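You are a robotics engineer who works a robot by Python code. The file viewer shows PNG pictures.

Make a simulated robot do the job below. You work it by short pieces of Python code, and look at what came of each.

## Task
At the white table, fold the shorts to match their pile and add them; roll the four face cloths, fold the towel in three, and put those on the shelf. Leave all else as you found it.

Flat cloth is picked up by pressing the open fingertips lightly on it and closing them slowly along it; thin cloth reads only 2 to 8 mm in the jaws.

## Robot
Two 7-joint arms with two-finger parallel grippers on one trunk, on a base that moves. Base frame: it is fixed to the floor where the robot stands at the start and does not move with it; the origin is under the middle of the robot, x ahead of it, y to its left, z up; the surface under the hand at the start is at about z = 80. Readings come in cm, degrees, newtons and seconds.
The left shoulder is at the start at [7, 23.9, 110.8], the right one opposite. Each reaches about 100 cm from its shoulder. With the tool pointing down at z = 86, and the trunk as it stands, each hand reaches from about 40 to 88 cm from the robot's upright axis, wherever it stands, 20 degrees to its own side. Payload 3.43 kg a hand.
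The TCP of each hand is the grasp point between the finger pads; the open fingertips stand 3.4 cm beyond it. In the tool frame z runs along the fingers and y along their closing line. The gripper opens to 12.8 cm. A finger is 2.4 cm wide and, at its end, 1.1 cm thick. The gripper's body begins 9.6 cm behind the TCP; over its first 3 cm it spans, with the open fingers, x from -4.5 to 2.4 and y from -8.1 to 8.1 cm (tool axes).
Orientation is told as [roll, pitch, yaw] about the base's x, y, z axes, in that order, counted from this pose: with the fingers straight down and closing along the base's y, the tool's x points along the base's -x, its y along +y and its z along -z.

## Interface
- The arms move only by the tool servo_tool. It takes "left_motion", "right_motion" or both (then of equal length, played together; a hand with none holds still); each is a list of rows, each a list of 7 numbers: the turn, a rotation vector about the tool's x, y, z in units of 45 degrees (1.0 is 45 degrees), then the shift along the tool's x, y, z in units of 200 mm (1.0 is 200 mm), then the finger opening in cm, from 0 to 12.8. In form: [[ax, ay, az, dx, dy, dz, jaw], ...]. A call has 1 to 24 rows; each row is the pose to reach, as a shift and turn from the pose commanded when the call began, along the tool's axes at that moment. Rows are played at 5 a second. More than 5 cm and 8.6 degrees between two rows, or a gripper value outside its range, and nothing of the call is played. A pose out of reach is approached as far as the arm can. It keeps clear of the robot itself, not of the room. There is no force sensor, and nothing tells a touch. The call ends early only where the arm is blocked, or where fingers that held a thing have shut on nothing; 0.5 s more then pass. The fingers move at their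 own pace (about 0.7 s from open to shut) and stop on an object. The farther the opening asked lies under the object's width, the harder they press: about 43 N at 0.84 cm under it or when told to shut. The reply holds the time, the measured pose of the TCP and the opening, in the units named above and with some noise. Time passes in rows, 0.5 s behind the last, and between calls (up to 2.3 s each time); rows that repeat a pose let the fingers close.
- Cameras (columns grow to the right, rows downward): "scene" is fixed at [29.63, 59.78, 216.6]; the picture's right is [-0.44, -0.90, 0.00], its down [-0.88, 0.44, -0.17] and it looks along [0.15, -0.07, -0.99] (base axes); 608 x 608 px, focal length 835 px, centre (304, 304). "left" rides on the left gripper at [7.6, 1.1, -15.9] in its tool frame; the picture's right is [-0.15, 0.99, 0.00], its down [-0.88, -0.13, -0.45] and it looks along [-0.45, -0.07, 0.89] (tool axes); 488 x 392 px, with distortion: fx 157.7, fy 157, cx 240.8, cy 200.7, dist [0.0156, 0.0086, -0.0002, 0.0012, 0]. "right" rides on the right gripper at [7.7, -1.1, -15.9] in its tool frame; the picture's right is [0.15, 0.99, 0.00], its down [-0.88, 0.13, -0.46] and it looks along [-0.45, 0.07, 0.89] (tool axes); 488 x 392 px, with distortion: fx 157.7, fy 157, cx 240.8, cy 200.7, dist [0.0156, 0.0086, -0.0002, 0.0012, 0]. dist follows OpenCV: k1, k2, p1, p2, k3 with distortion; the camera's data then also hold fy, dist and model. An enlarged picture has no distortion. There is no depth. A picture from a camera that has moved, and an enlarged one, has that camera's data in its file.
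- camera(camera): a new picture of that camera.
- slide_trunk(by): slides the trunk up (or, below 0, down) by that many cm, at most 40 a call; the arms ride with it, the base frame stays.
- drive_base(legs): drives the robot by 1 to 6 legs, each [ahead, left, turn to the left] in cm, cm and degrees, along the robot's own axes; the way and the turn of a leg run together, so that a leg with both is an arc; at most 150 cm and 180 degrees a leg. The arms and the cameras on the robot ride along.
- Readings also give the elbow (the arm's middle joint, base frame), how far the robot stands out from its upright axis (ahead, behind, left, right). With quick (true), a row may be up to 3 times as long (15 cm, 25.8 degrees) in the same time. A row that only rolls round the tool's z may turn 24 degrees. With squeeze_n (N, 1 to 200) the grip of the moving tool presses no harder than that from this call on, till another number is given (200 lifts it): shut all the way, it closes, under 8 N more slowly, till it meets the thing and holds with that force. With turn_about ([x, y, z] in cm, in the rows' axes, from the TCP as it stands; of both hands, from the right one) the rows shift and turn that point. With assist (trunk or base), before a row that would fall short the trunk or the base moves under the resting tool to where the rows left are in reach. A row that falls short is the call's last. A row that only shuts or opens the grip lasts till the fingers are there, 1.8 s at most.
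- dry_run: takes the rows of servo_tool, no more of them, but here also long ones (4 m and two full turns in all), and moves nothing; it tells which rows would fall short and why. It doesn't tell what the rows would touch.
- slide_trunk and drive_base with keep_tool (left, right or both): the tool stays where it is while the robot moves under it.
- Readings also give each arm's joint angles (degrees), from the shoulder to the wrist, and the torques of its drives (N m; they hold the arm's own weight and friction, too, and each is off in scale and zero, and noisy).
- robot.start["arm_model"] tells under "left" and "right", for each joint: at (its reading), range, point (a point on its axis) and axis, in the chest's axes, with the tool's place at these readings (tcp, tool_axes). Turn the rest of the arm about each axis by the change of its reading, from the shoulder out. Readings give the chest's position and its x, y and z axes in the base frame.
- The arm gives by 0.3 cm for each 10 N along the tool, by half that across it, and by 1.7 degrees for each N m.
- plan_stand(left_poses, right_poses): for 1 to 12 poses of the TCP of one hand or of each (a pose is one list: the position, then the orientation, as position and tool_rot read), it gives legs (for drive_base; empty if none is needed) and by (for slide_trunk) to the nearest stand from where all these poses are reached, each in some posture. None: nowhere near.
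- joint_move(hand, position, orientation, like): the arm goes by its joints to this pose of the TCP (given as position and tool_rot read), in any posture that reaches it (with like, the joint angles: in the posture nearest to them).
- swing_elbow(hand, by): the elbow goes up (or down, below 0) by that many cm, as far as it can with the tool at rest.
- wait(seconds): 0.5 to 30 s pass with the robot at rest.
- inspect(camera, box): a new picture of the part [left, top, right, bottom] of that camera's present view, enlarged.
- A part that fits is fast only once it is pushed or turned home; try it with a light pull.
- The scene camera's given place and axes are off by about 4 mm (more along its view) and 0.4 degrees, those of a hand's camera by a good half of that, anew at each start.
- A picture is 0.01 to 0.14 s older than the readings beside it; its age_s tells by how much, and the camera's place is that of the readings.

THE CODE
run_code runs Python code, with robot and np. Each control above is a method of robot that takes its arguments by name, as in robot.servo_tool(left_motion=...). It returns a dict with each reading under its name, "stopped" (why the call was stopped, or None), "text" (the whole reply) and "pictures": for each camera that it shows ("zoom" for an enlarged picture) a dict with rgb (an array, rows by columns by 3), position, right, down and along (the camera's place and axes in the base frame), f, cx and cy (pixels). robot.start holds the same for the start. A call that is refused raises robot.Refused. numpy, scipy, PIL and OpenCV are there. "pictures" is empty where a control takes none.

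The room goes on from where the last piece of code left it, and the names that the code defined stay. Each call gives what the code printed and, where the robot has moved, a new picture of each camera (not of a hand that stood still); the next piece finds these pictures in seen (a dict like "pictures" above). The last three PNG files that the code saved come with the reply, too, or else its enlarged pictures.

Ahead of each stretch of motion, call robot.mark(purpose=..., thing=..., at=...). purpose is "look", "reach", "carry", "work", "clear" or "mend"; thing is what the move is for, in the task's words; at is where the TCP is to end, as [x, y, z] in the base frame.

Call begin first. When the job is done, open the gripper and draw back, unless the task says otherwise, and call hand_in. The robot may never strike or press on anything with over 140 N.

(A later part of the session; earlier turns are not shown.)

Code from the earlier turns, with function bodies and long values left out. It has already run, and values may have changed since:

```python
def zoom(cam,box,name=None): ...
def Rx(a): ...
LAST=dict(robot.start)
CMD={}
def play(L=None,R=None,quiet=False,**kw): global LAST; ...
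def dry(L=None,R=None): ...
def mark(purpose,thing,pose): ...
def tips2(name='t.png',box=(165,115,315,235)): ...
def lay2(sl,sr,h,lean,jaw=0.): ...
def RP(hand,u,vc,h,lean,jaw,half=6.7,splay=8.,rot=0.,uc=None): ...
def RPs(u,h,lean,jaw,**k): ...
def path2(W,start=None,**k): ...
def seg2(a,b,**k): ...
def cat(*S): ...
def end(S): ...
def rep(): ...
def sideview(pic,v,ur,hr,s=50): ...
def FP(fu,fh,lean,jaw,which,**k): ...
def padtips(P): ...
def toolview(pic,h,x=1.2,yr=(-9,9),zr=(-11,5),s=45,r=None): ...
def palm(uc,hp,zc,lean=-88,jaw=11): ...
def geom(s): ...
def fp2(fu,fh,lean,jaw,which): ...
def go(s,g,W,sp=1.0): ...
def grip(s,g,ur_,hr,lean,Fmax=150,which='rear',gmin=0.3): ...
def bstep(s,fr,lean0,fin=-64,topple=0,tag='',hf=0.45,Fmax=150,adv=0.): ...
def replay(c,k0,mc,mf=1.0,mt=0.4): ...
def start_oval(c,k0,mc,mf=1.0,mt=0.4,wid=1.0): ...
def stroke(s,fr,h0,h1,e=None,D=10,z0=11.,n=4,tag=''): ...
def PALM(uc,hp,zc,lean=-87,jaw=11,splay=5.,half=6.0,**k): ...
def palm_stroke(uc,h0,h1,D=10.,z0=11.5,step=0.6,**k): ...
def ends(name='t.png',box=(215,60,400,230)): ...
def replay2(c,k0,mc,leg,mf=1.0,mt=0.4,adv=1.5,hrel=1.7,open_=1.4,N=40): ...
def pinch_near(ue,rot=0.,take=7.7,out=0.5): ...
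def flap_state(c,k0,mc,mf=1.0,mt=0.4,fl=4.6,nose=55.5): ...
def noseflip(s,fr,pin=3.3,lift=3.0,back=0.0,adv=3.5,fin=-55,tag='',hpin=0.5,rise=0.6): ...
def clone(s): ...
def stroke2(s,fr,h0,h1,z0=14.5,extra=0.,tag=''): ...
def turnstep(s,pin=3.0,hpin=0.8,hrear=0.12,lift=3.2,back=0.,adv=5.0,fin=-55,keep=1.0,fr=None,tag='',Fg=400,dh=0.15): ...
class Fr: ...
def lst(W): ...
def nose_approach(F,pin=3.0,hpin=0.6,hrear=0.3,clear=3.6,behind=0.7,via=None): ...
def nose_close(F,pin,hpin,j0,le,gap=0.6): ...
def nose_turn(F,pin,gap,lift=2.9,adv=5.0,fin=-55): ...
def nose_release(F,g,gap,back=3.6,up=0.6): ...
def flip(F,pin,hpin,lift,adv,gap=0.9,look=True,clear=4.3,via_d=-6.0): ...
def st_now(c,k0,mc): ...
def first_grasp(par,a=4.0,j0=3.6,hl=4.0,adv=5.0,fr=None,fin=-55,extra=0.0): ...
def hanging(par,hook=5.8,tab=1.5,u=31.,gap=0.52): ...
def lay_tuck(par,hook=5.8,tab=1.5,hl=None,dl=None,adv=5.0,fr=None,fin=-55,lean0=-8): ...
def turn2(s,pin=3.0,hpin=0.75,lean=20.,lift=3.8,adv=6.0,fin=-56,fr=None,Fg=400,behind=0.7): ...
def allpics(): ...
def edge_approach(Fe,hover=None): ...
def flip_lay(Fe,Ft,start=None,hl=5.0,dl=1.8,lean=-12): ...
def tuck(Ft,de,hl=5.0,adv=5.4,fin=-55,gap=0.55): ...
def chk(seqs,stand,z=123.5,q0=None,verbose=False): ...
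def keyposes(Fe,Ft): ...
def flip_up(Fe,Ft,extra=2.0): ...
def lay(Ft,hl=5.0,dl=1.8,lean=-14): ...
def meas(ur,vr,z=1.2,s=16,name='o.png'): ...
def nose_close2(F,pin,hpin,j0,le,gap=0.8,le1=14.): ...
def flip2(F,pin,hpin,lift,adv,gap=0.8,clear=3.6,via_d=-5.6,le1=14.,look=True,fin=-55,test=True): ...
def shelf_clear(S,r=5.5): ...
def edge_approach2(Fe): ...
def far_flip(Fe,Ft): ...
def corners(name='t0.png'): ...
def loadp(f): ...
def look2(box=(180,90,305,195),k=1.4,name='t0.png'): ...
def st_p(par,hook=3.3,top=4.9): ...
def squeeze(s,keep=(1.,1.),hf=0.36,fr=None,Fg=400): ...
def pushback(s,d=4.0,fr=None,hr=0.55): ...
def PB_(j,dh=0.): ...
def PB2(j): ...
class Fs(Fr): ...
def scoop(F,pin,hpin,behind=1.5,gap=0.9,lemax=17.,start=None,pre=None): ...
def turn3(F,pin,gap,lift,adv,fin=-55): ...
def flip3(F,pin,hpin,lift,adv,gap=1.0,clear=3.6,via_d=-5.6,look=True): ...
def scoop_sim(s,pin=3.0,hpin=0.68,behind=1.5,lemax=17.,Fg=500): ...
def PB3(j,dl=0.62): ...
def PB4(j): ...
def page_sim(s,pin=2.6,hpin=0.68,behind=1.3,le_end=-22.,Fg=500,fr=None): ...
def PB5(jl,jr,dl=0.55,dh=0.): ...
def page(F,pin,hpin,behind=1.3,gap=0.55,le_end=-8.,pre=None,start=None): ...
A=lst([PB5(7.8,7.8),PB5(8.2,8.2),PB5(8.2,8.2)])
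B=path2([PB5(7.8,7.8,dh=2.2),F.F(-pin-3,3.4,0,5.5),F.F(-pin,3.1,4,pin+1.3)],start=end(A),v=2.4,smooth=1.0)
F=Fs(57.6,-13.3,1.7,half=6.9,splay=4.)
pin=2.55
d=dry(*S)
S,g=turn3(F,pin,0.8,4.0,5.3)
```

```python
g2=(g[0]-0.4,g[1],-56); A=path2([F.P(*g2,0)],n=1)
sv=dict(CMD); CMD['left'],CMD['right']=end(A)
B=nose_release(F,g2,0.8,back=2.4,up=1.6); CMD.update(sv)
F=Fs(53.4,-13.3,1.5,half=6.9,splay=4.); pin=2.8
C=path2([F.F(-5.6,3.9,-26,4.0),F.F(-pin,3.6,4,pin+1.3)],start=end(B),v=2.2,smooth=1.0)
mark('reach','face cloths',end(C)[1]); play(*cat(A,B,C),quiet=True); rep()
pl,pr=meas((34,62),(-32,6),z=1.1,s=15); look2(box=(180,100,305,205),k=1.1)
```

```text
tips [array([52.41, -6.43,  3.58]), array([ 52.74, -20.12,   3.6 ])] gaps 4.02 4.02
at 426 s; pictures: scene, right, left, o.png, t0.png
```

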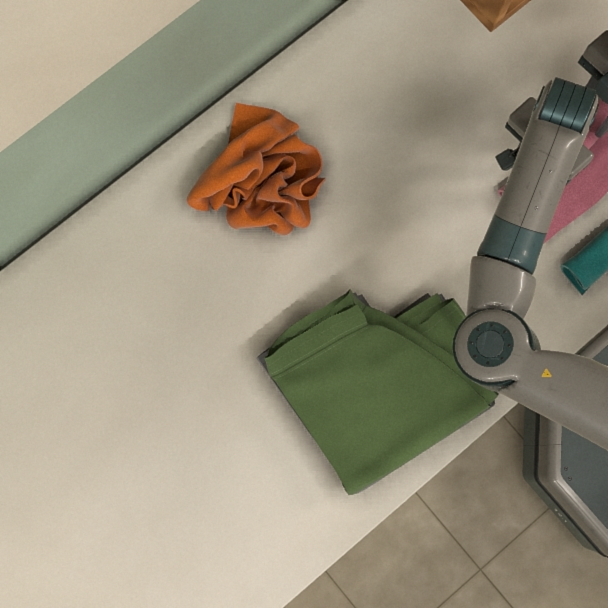

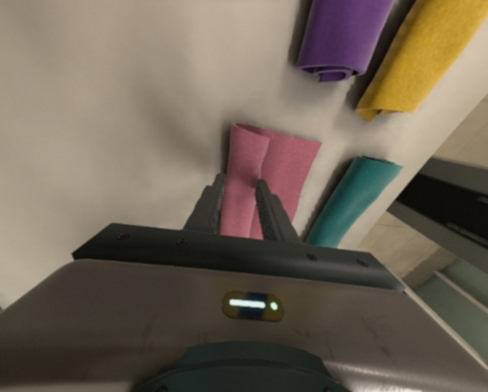

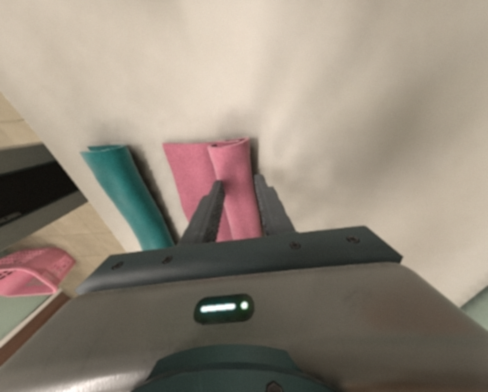

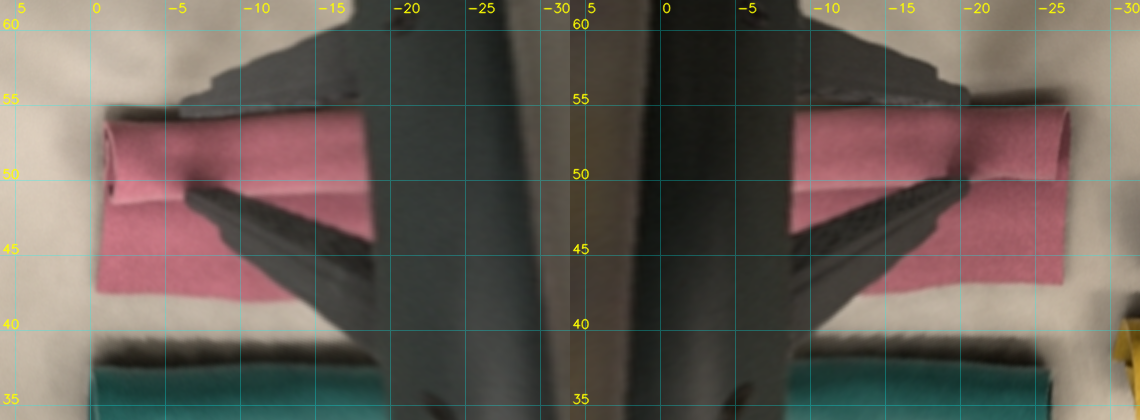

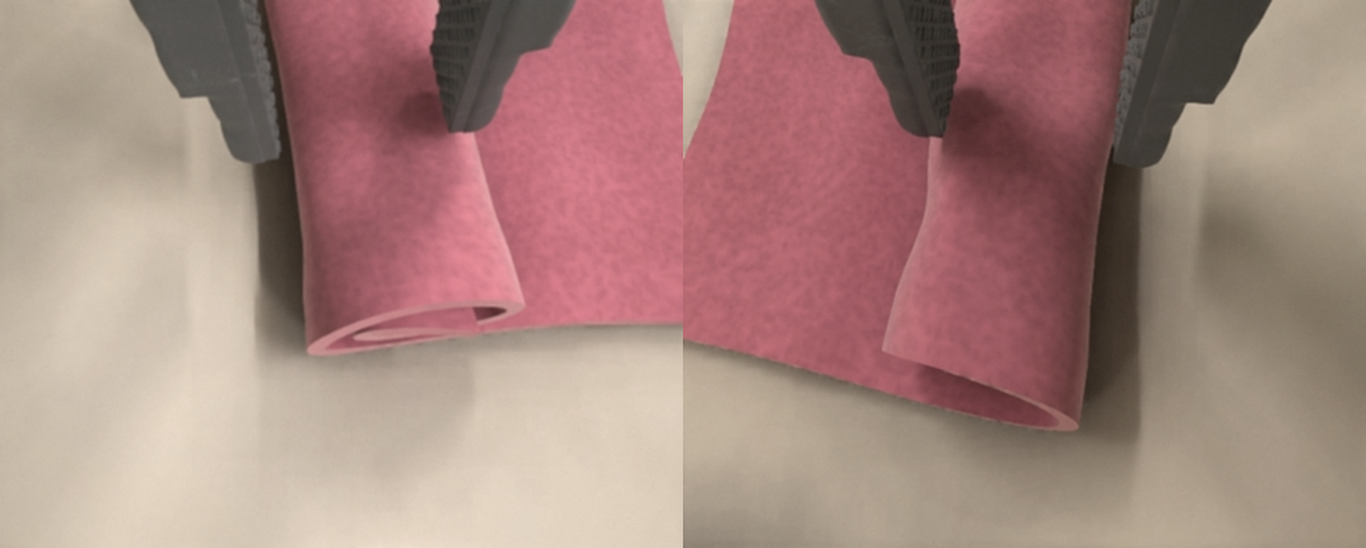

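```python
F=Fs(54.4,-13.4,3.3,half=6.9,splay=4.); pin=2.8
S=page(F,pin,1.03,gap=0.95,le_end=-4.,pre=[F.F(-pin,3.0,7,pin+1.3)]); d=dry(*S)
if 'short' not in d['text']:
    mark('work','face cloths',F.P(-8.3,2,-55,0)[1]); play(*S,squeeze_n=15,quiet=True); rep(); look2(box=(195,115,290,195),k=1.15,name='t1.png')
    F.splay=5.; S,g=turn3(F,pin,1.0,4.1,5.9); play(*S,quiet=True); rep(); look2(box=(180,100,305,205),k=1.15); zoom('scene',(488,110,608,260),'s.png')
```

```text
every row is in reach
tips [array([51.67, -6.75,  1.45]), array([ 52.43, -20.29,   1.31])] gaps 0.94 1.09
tips [array([45.79, -6.98,  2.23]), array([ 46.6 , -20.65,   2.13])] gaps 0.9 0.88
at 433 s; pictures: scene, right, left, t1.png, t0.png, s.png
```

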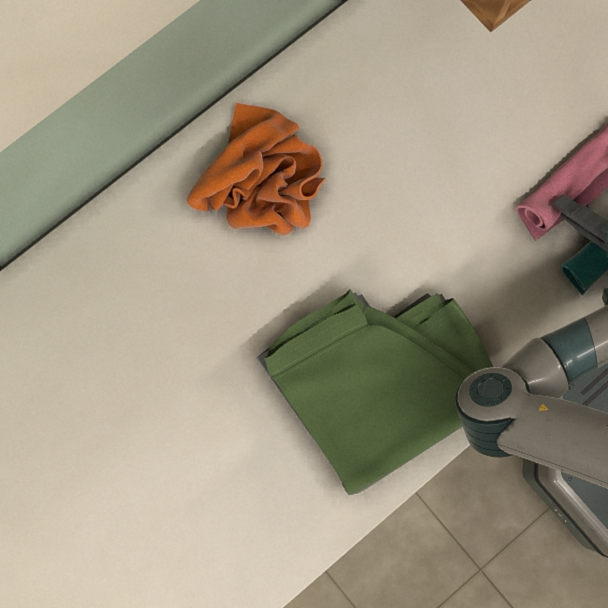

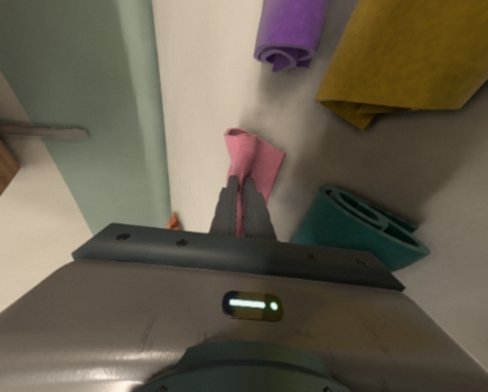

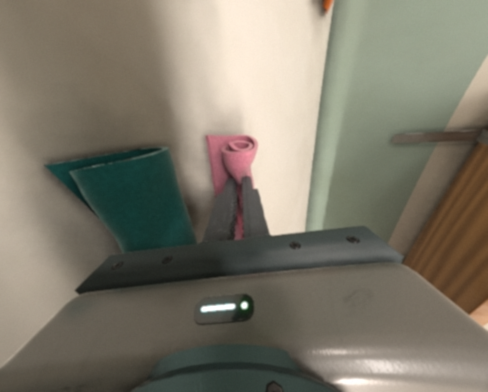

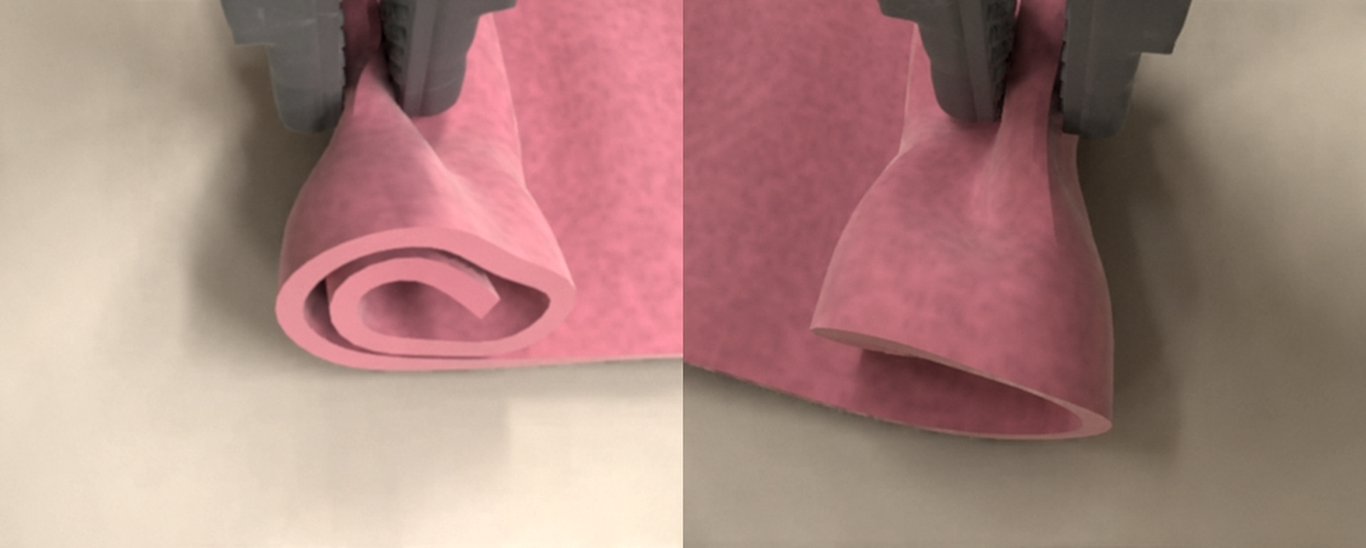

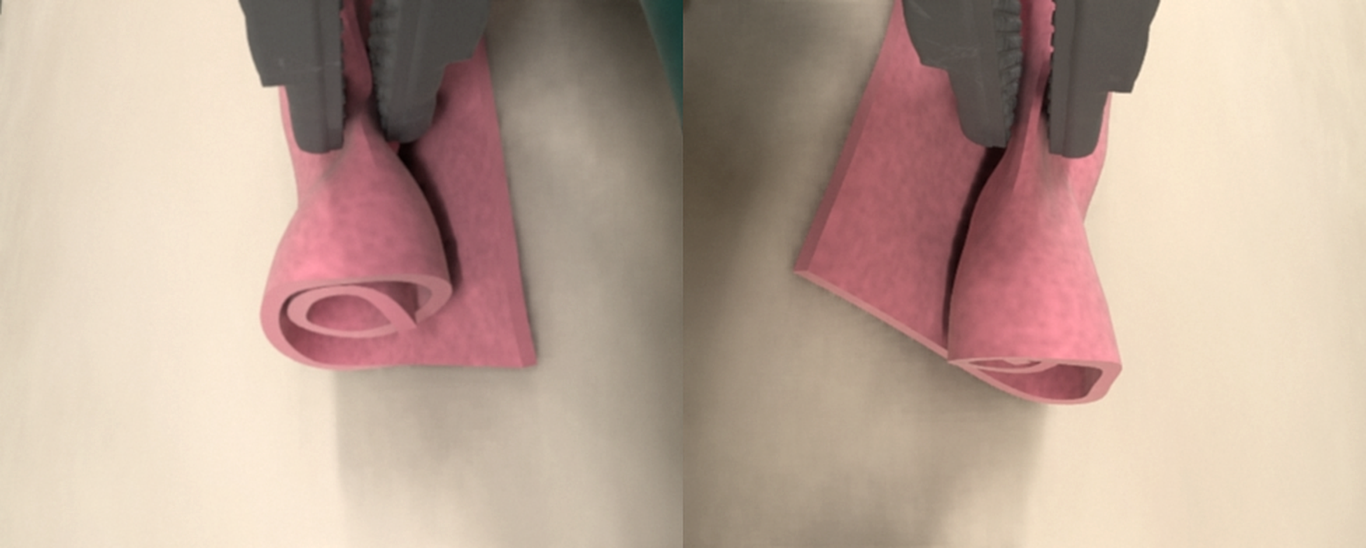

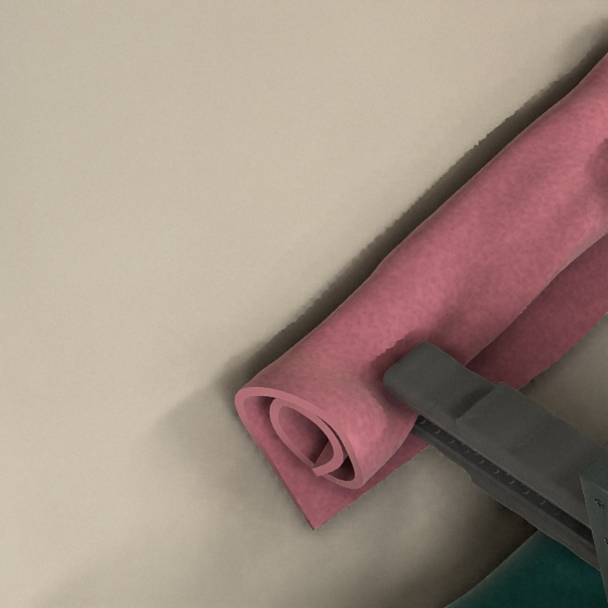

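```python
F2=Fs(54.4-1.5,-13.4,0.3,half=6.9,splay=5.); g2=(g[0],g[1]+0.15,-56)
A=path2([F2.P(*g2,0)],n=3)
sv=dict(CMD); CMD['left'],CMD['right']=end(A)
B=nose_release(F2,g2,0.9,back=2.5,up=2.4); CMD.update(sv)
d=dry(*cat(A,B))
if 'short' not in d['text']:
    mark('work','face cloths',end(A)[1]); play(*A,quiet=True)
    mark('clear','face cloths',end(B)[1]); play(*B,quiet=True); rep()
    look2(k=1.1); pl,pr=meas((26,58),(-32,6),z=1.5,s=15); zoom('scene',(488,120,608,300),'s.png')
```

```text
every row is in reach
tips [array([43.21, -6.56,  5.87]), array([ 43.34, -20.26,   5.85])] gaps 4.1 4.08
at 436 s; pictures: scene, right, left, t0.png, o.png, s.png
```

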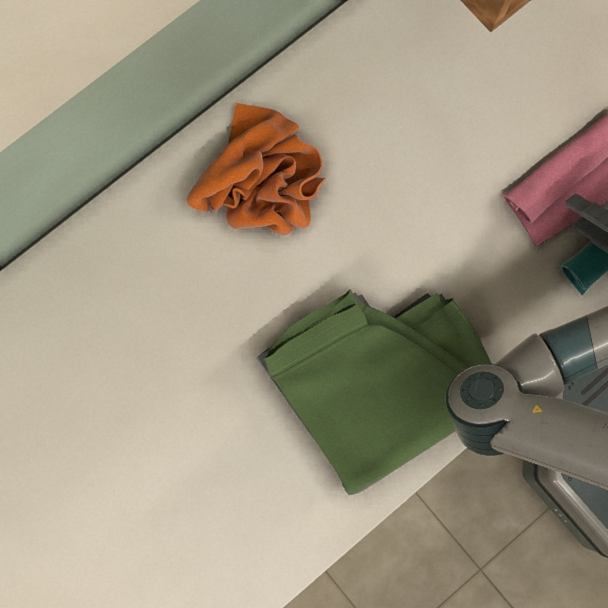

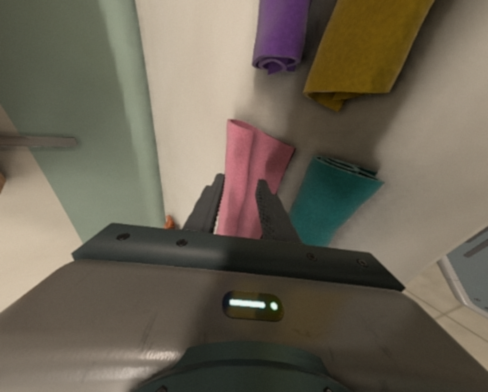

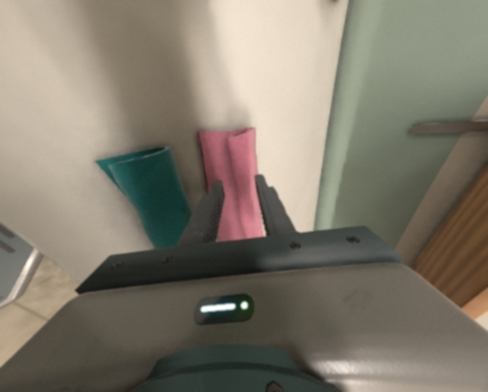

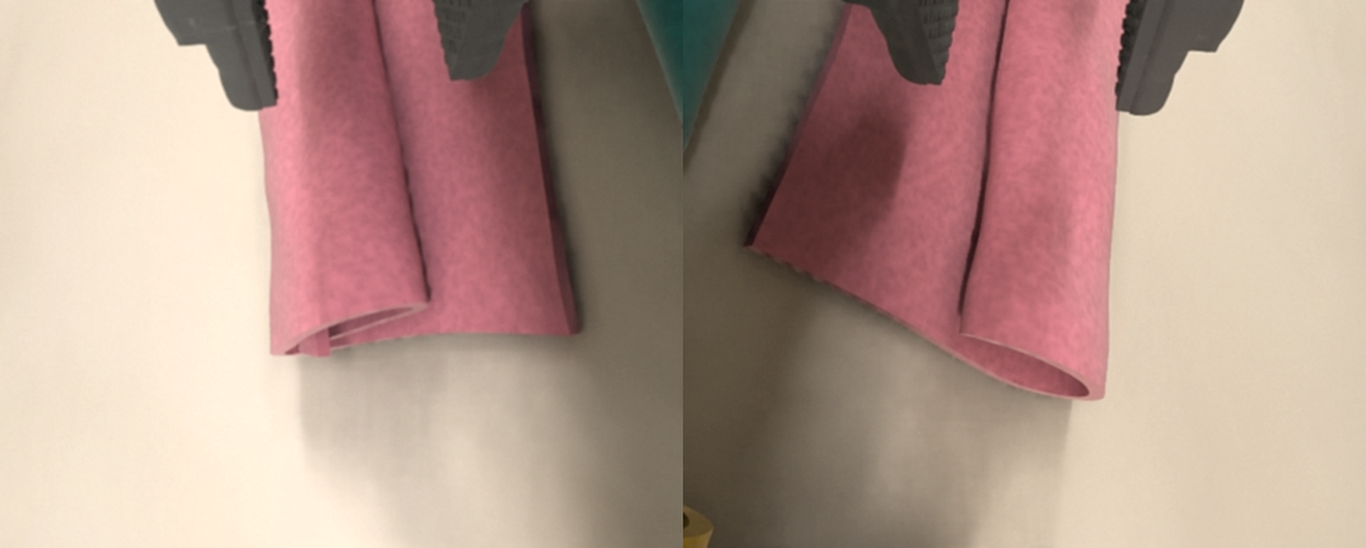

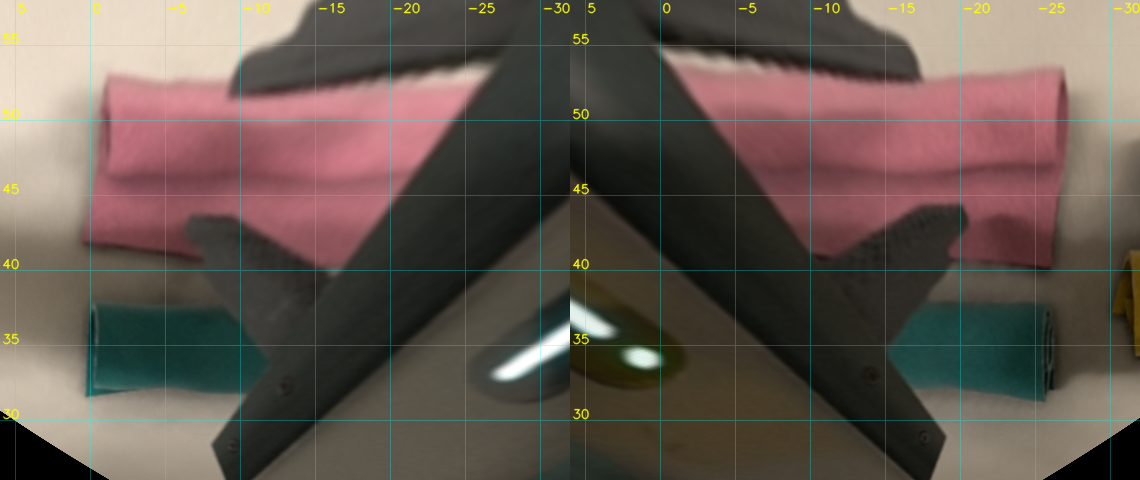

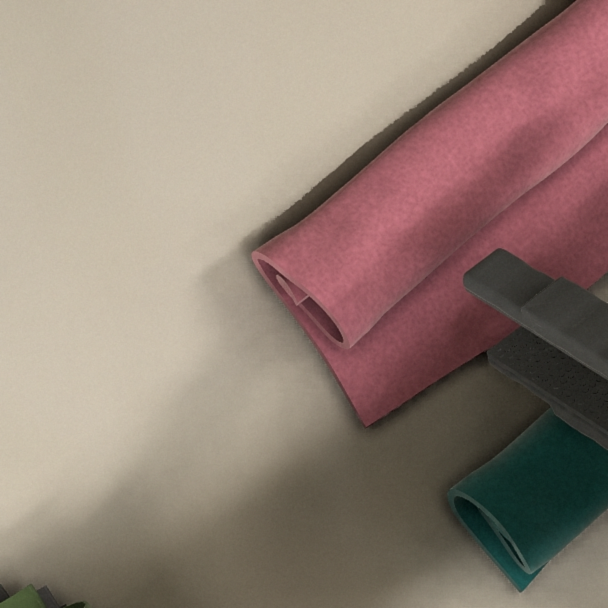

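```python
F=Fs(52.1,-13.2,0.,half=6.9,splay=3.); pin=3.4
C=path2([F.F(-6.5,4.2,-26,4.4),F.F(-pin,3.6,4,pin+1.5)],v=2.2,smooth=1.0)
mark('mend','face cloths',end(C)[1]); play(*C,quiet=True); rep()
pl,pr=meas((34,62),(-32,6),z=1.1,s=15); look2(box=(180,100,305,205),k=1.1)
```

```text
tips [array([51.12, -6.3 ,  3.56]), array([ 51.13, -19.98,   3.51])] gaps 4.99 4.98
at 439 s; pictures: scene, right, left, o.png, t0.png
```

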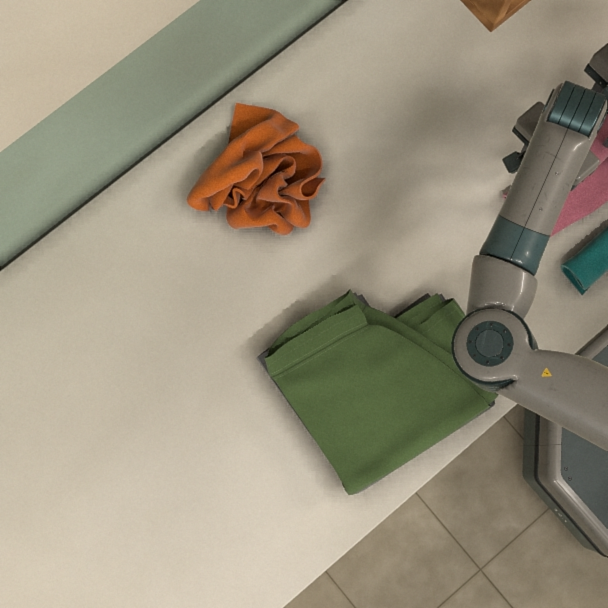

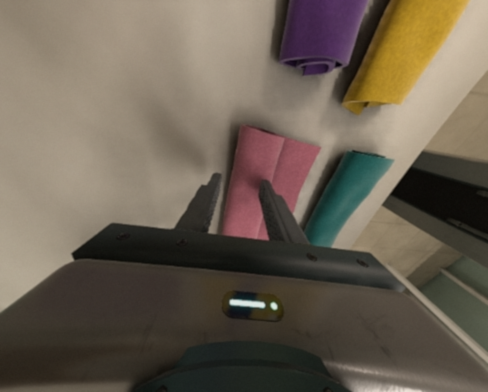

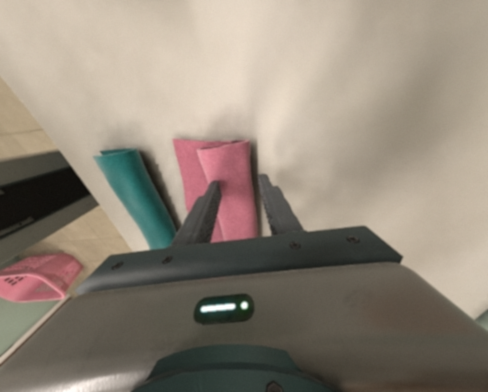

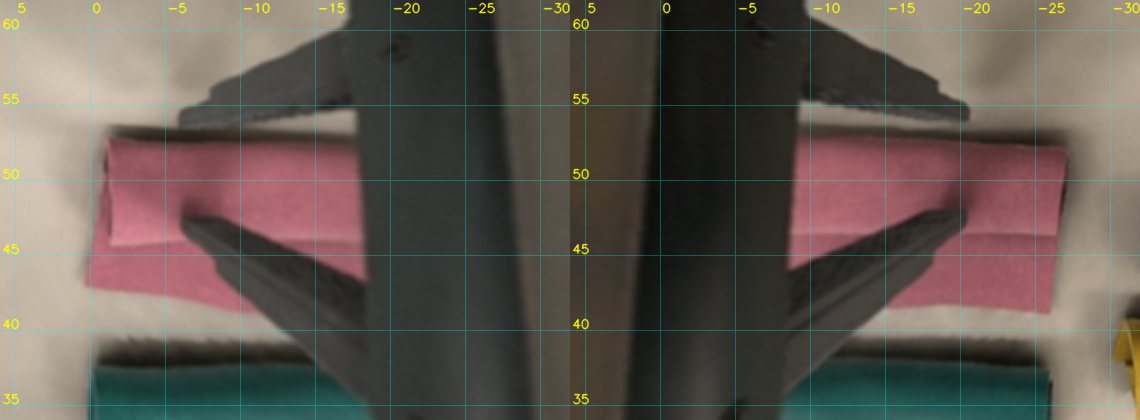

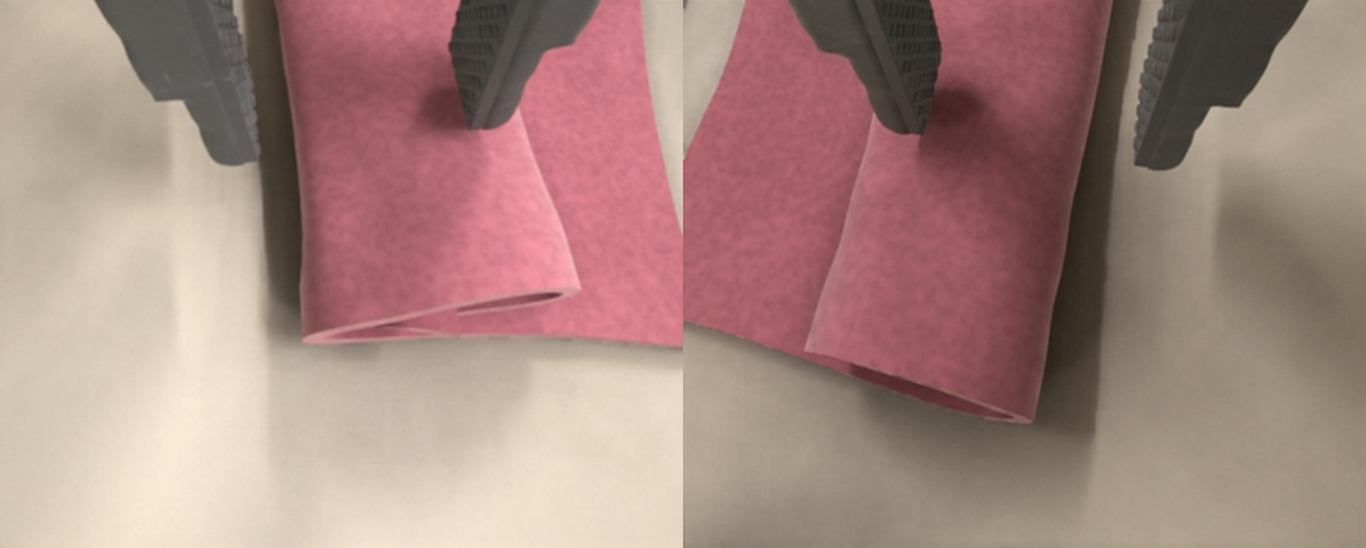

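```python
F=Fs(52.45,-13.3,-1.0,half=6.9,splay=3.); pin=3.3
S=scoop(F,pin,0.95,gap=1.0,lemax=14.); d=dry(*S)
if 'short' not in d['text']:
    mark('work','face cloths',F.P(-9.5,2,-55,0)[1]); play(*S,squeeze_n=15,quiet=True); rep(); look2(box=(195,115,290,195),k=1.15,name='t1.png')
```

```text
every row is in reach
tips [array([49.73, -6.35,  1.  ]), array([ 49.55, -19.97,   1.1 ])] gaps 0.98 1.14
at 443 s; pictures: scene, right, left, t1.png
```

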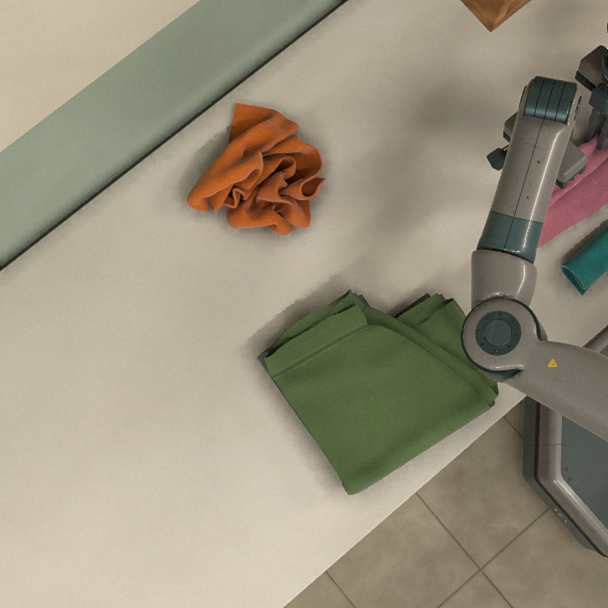

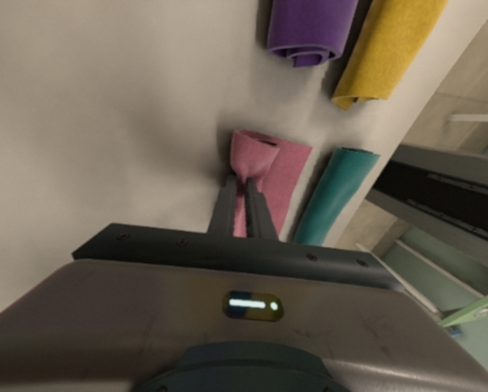

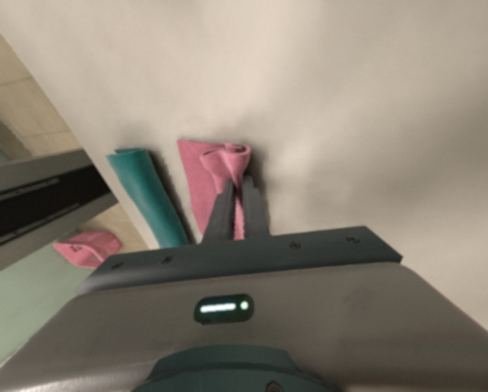

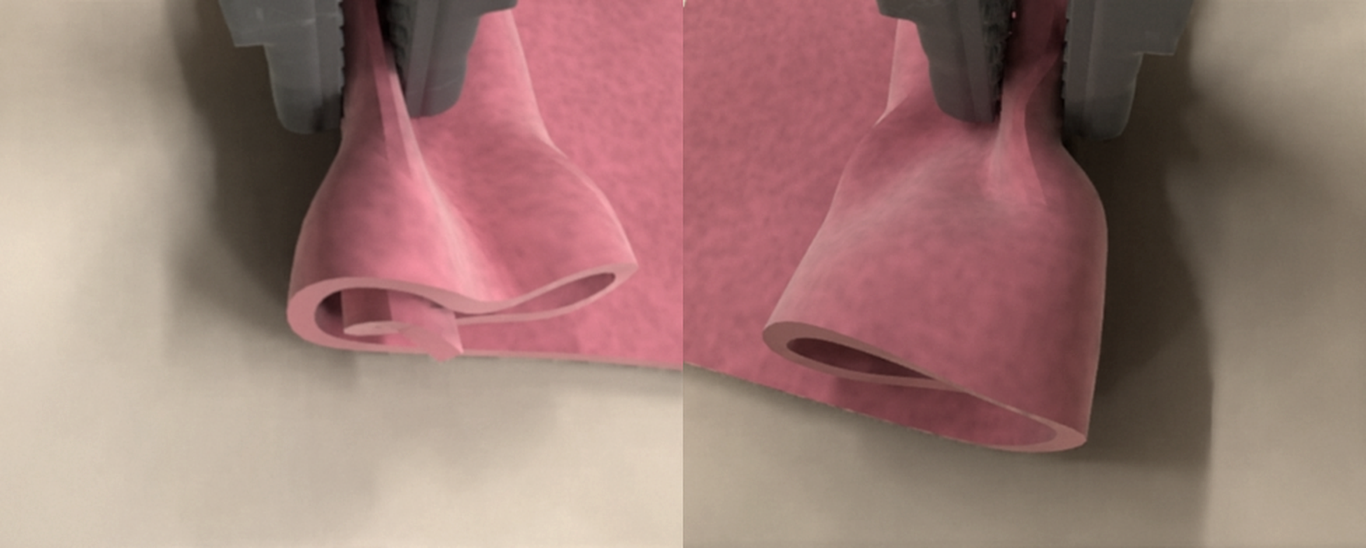

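```python
F.splay=5.; d0=-pin+0.5
S=path2([F.P(d0-0.3,5.0,-14,0),F.P(d0-3.4,4.4,-40,0),F.P(d0-6.3,2.3,-57,0)],v=1.0,w=7,smooth=0.6); g=(d0-6.3,2.3,-57)
d=dry(*S)
if 'short' not in d['text']:
    play(*S,quiet=True); rep(); look2(box=(180,100,305,205),k=1.15); zoom('scene',(488,120,608,280),'s.png')
```

```text
every row is in reach
tips [array([43.42, -6.24,  2.35]), array([ 43.18, -19.93,   2.31])] gaps 0.93 0.75
at 446 s; pictures: scene, right, left, t0.png, s.png
```

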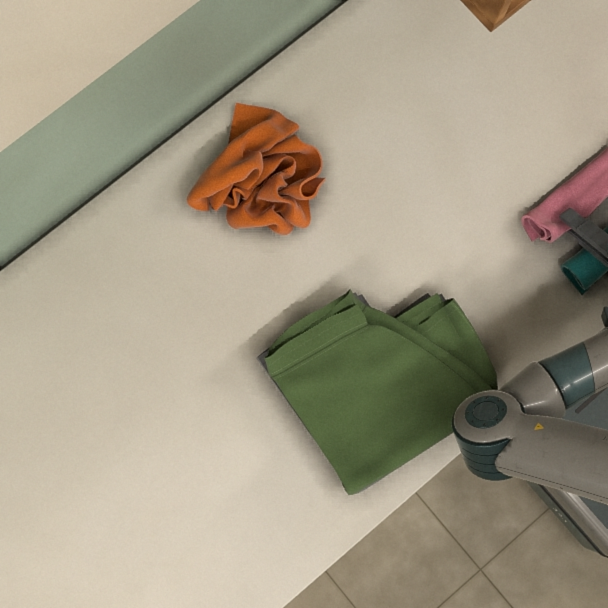

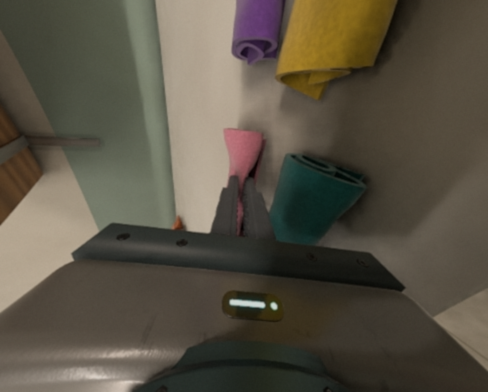

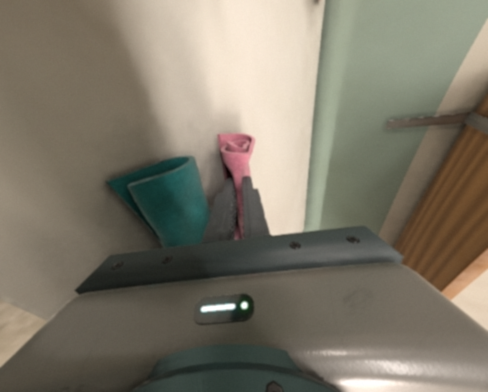

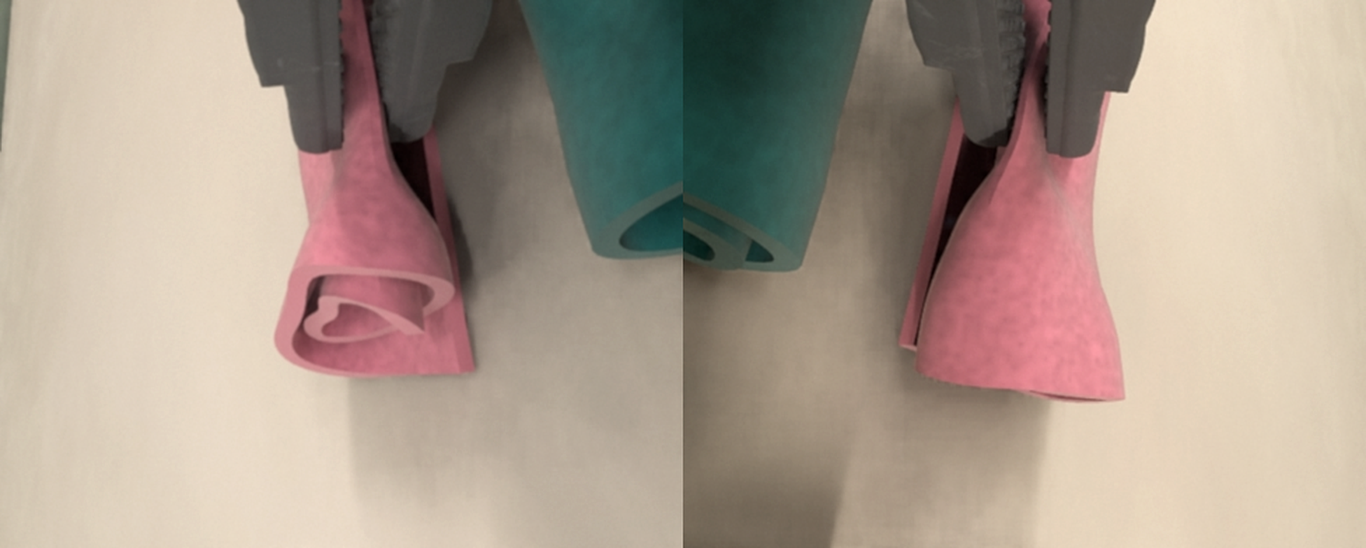

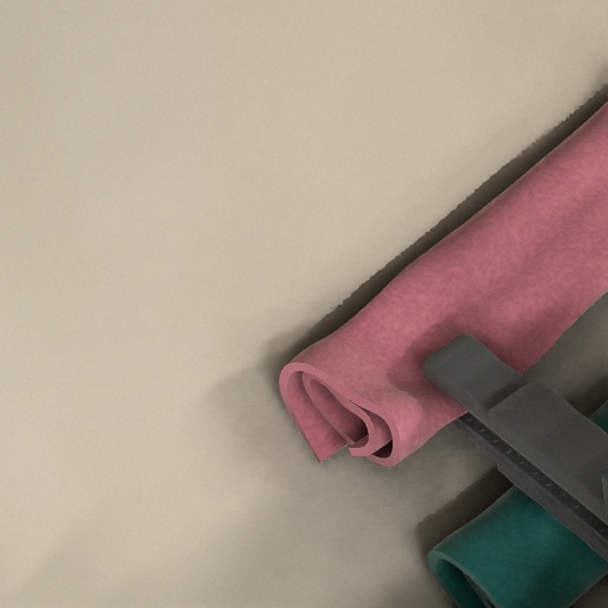

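```python
B=nose_release(F,g,0.9,back=2.8,up=1.9)
d=dry(*B)
if 'short' not in d['text']:
    mark('clear','face cloths',end(B)[1]); play(*B,quiet=True); rep()
    look2(k=1.1); pl,pr=meas((26,58),(-32,6),z=1.5,s=15); zoom('scene',(488,130,608,300),'s.png')
```

```text
every row is in reach
tips [array([41.75, -6.18,  5.45]), array([ 41.51, -19.86,   5.43])] gaps 4.13 4.05
at 448 s; pictures: scene, right, left, t0.png, o.png, s.png
```

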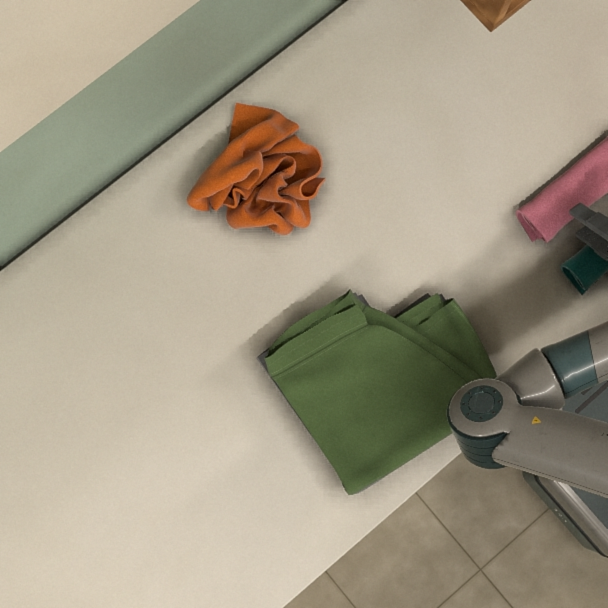

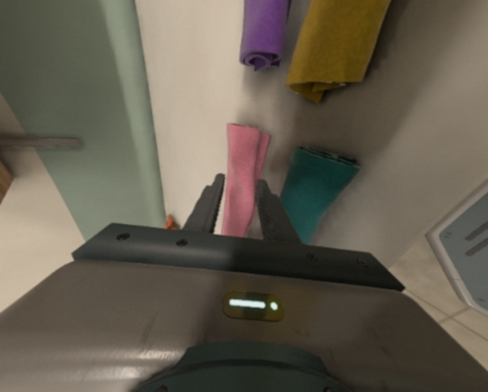

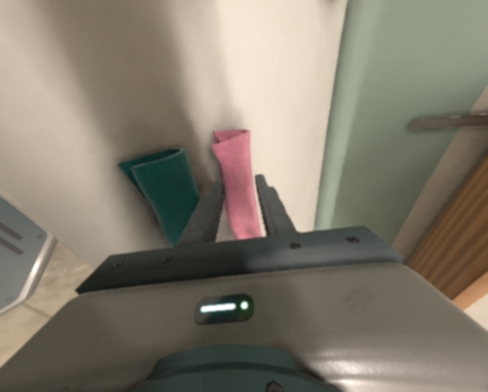

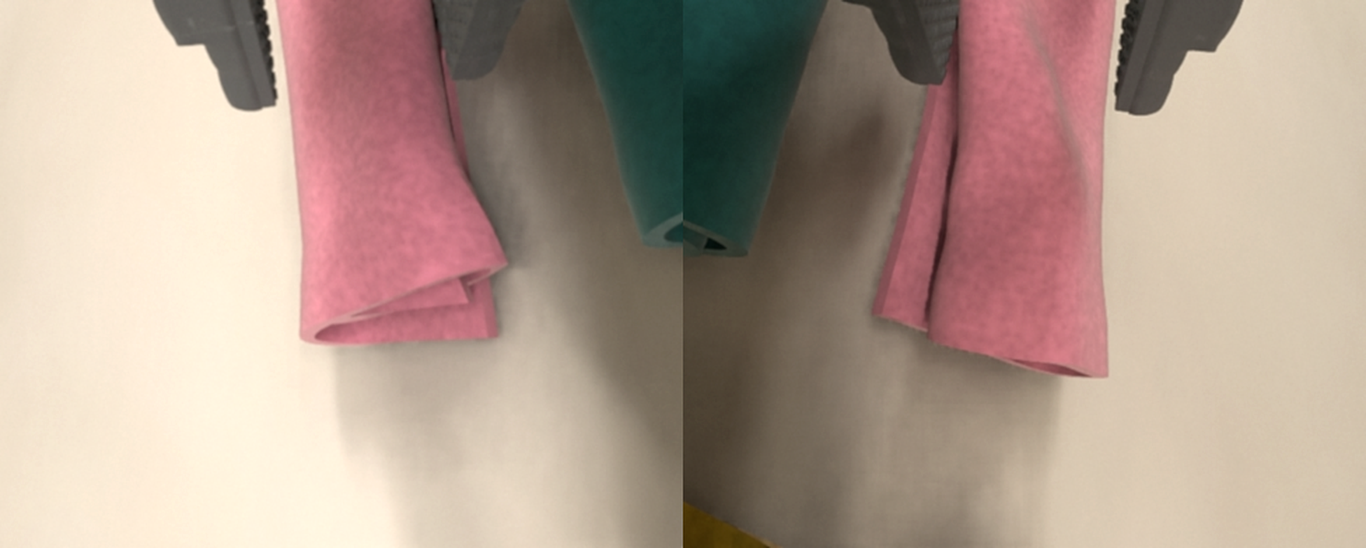

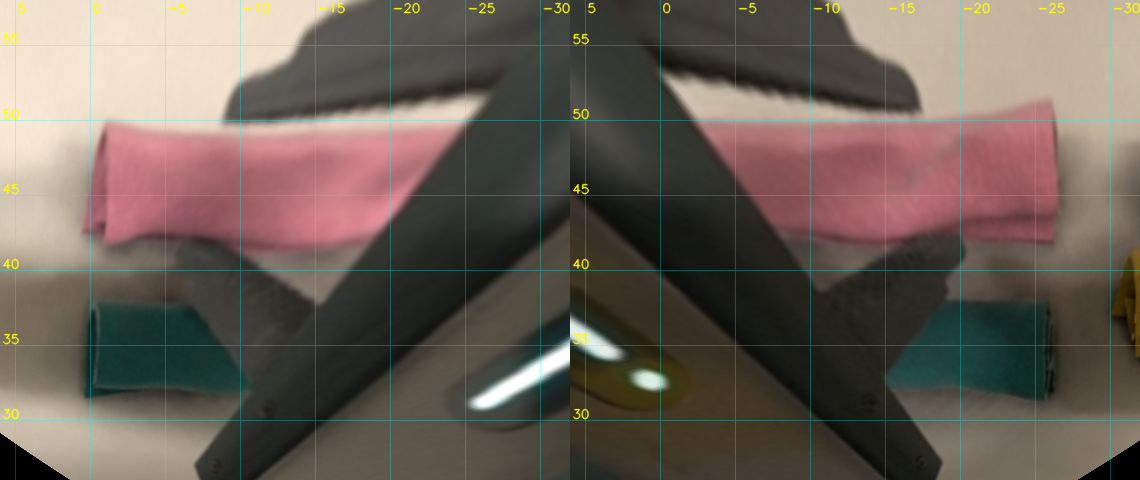

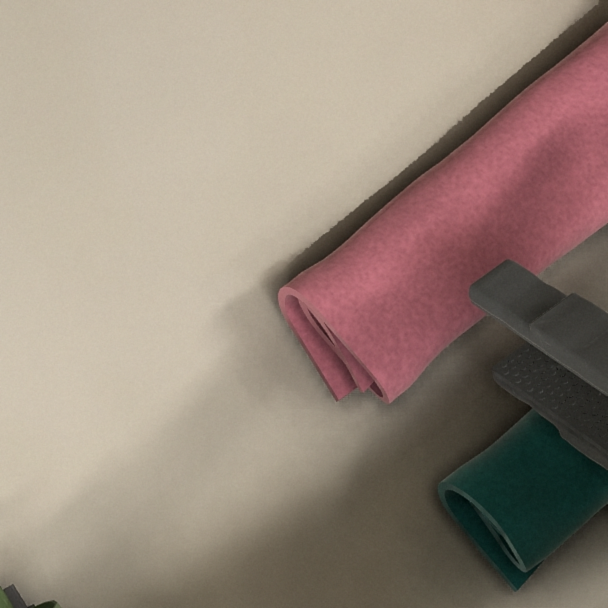

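```python
F=Fs(49.4,-13.2,2.,half=6.9,splay=4.); pin=1.8
C=path2([F.F(-5.5,4.2,-26,3.6),F.F(-pin,3.4,5,pin+1.3)],v=2.2,smooth=1.0)
mark('mend','face cloths',end(C)[1]); play(*C,quiet=True); rep()
pl,pr=meas((34,58),(-32,6),z=1.0,s=15); look2(box=(180,100,305,205),k=1.1)
```

```text
tips [array([48.92, -6.3 ,  3.31]), array([ 49.4 , -19.95,   3.27])] gaps 3.23 3.06
at 451 s; pictures: scene, right, left, o.png, t0.png
```

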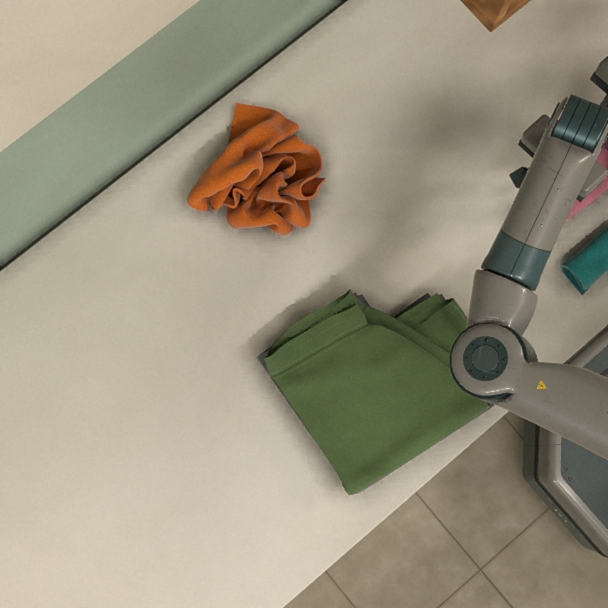

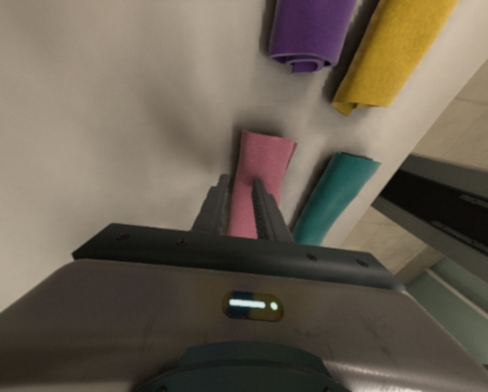

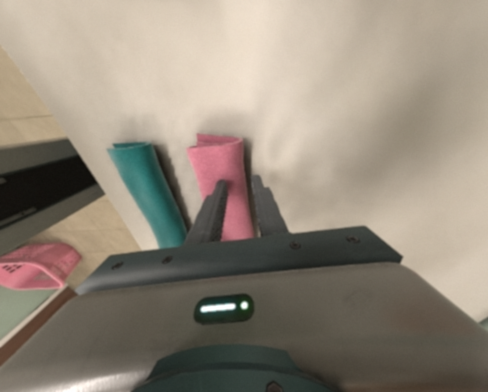

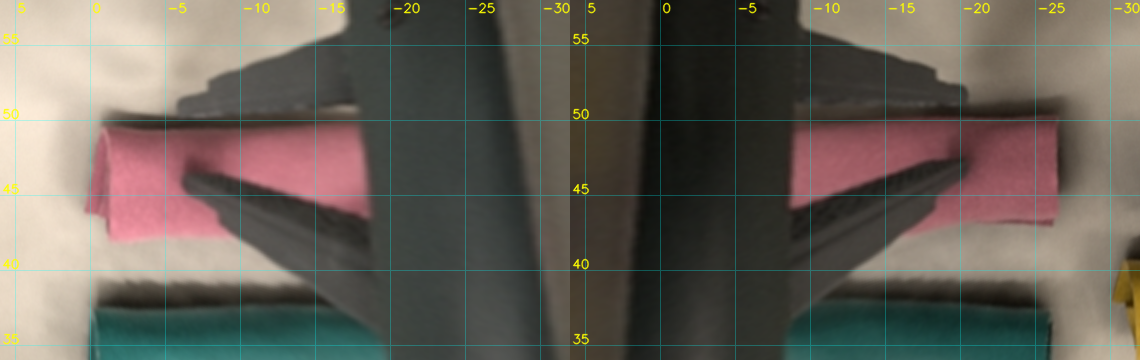

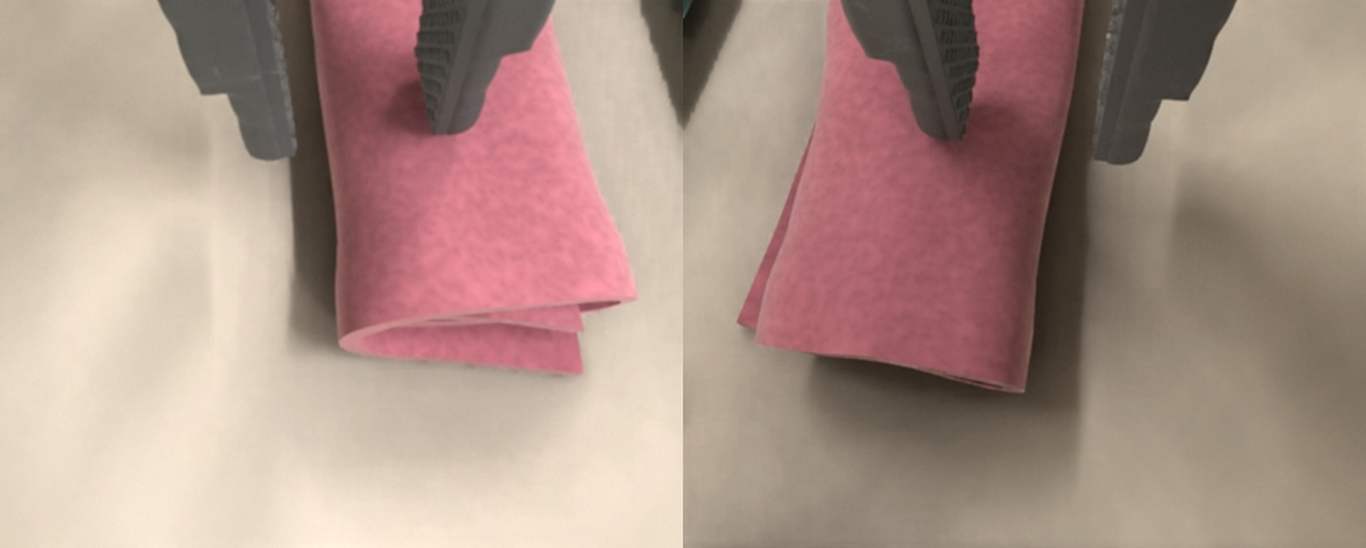

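```python
F=Fs(49.6,-13.3,1.,half=6.9,splay=4.); pin=1.75
S=page(F,pin,0.85,behind=1.35,gap=0.55,le_end=2.); d=dry(*S)
if 'short' not in d['text']:
    mark('mend','face cloths',end(S)[1]); play(*S,squeeze_n=12,quiet=True); rep(); look2(box=(195,115,290,195),k=1.15,name='t1.png')
    if min(LAST['left_finger_gap'],LAST['right_finger_gap'])>0.3:
        F.splay=6.; S=path2([F.P(-1.2,4,-2,0),F.P(-1.8,12,-6,0),F.P(-4.6,20.6,-8,0)],v=2.2,smooth=1.5)
        mark('mend','face cloths',end(S)[1]); play(*S,quiet=True); rep(); tips2(box=(150,60,330,220),name='t0.png')
```

```text
every row is in reach
tips [array([48.07, -6.47,  1.26]), array([ 48.29, -20.09,   1.19])] gaps 0.98 0.42
tips [array([44.91, -6.47, 20.69]), array([ 45.04, -20.16,  20.62])] gaps 0.62 0.43
at 457 s; pictures: scene, right, left, t1.png, t0.png
```

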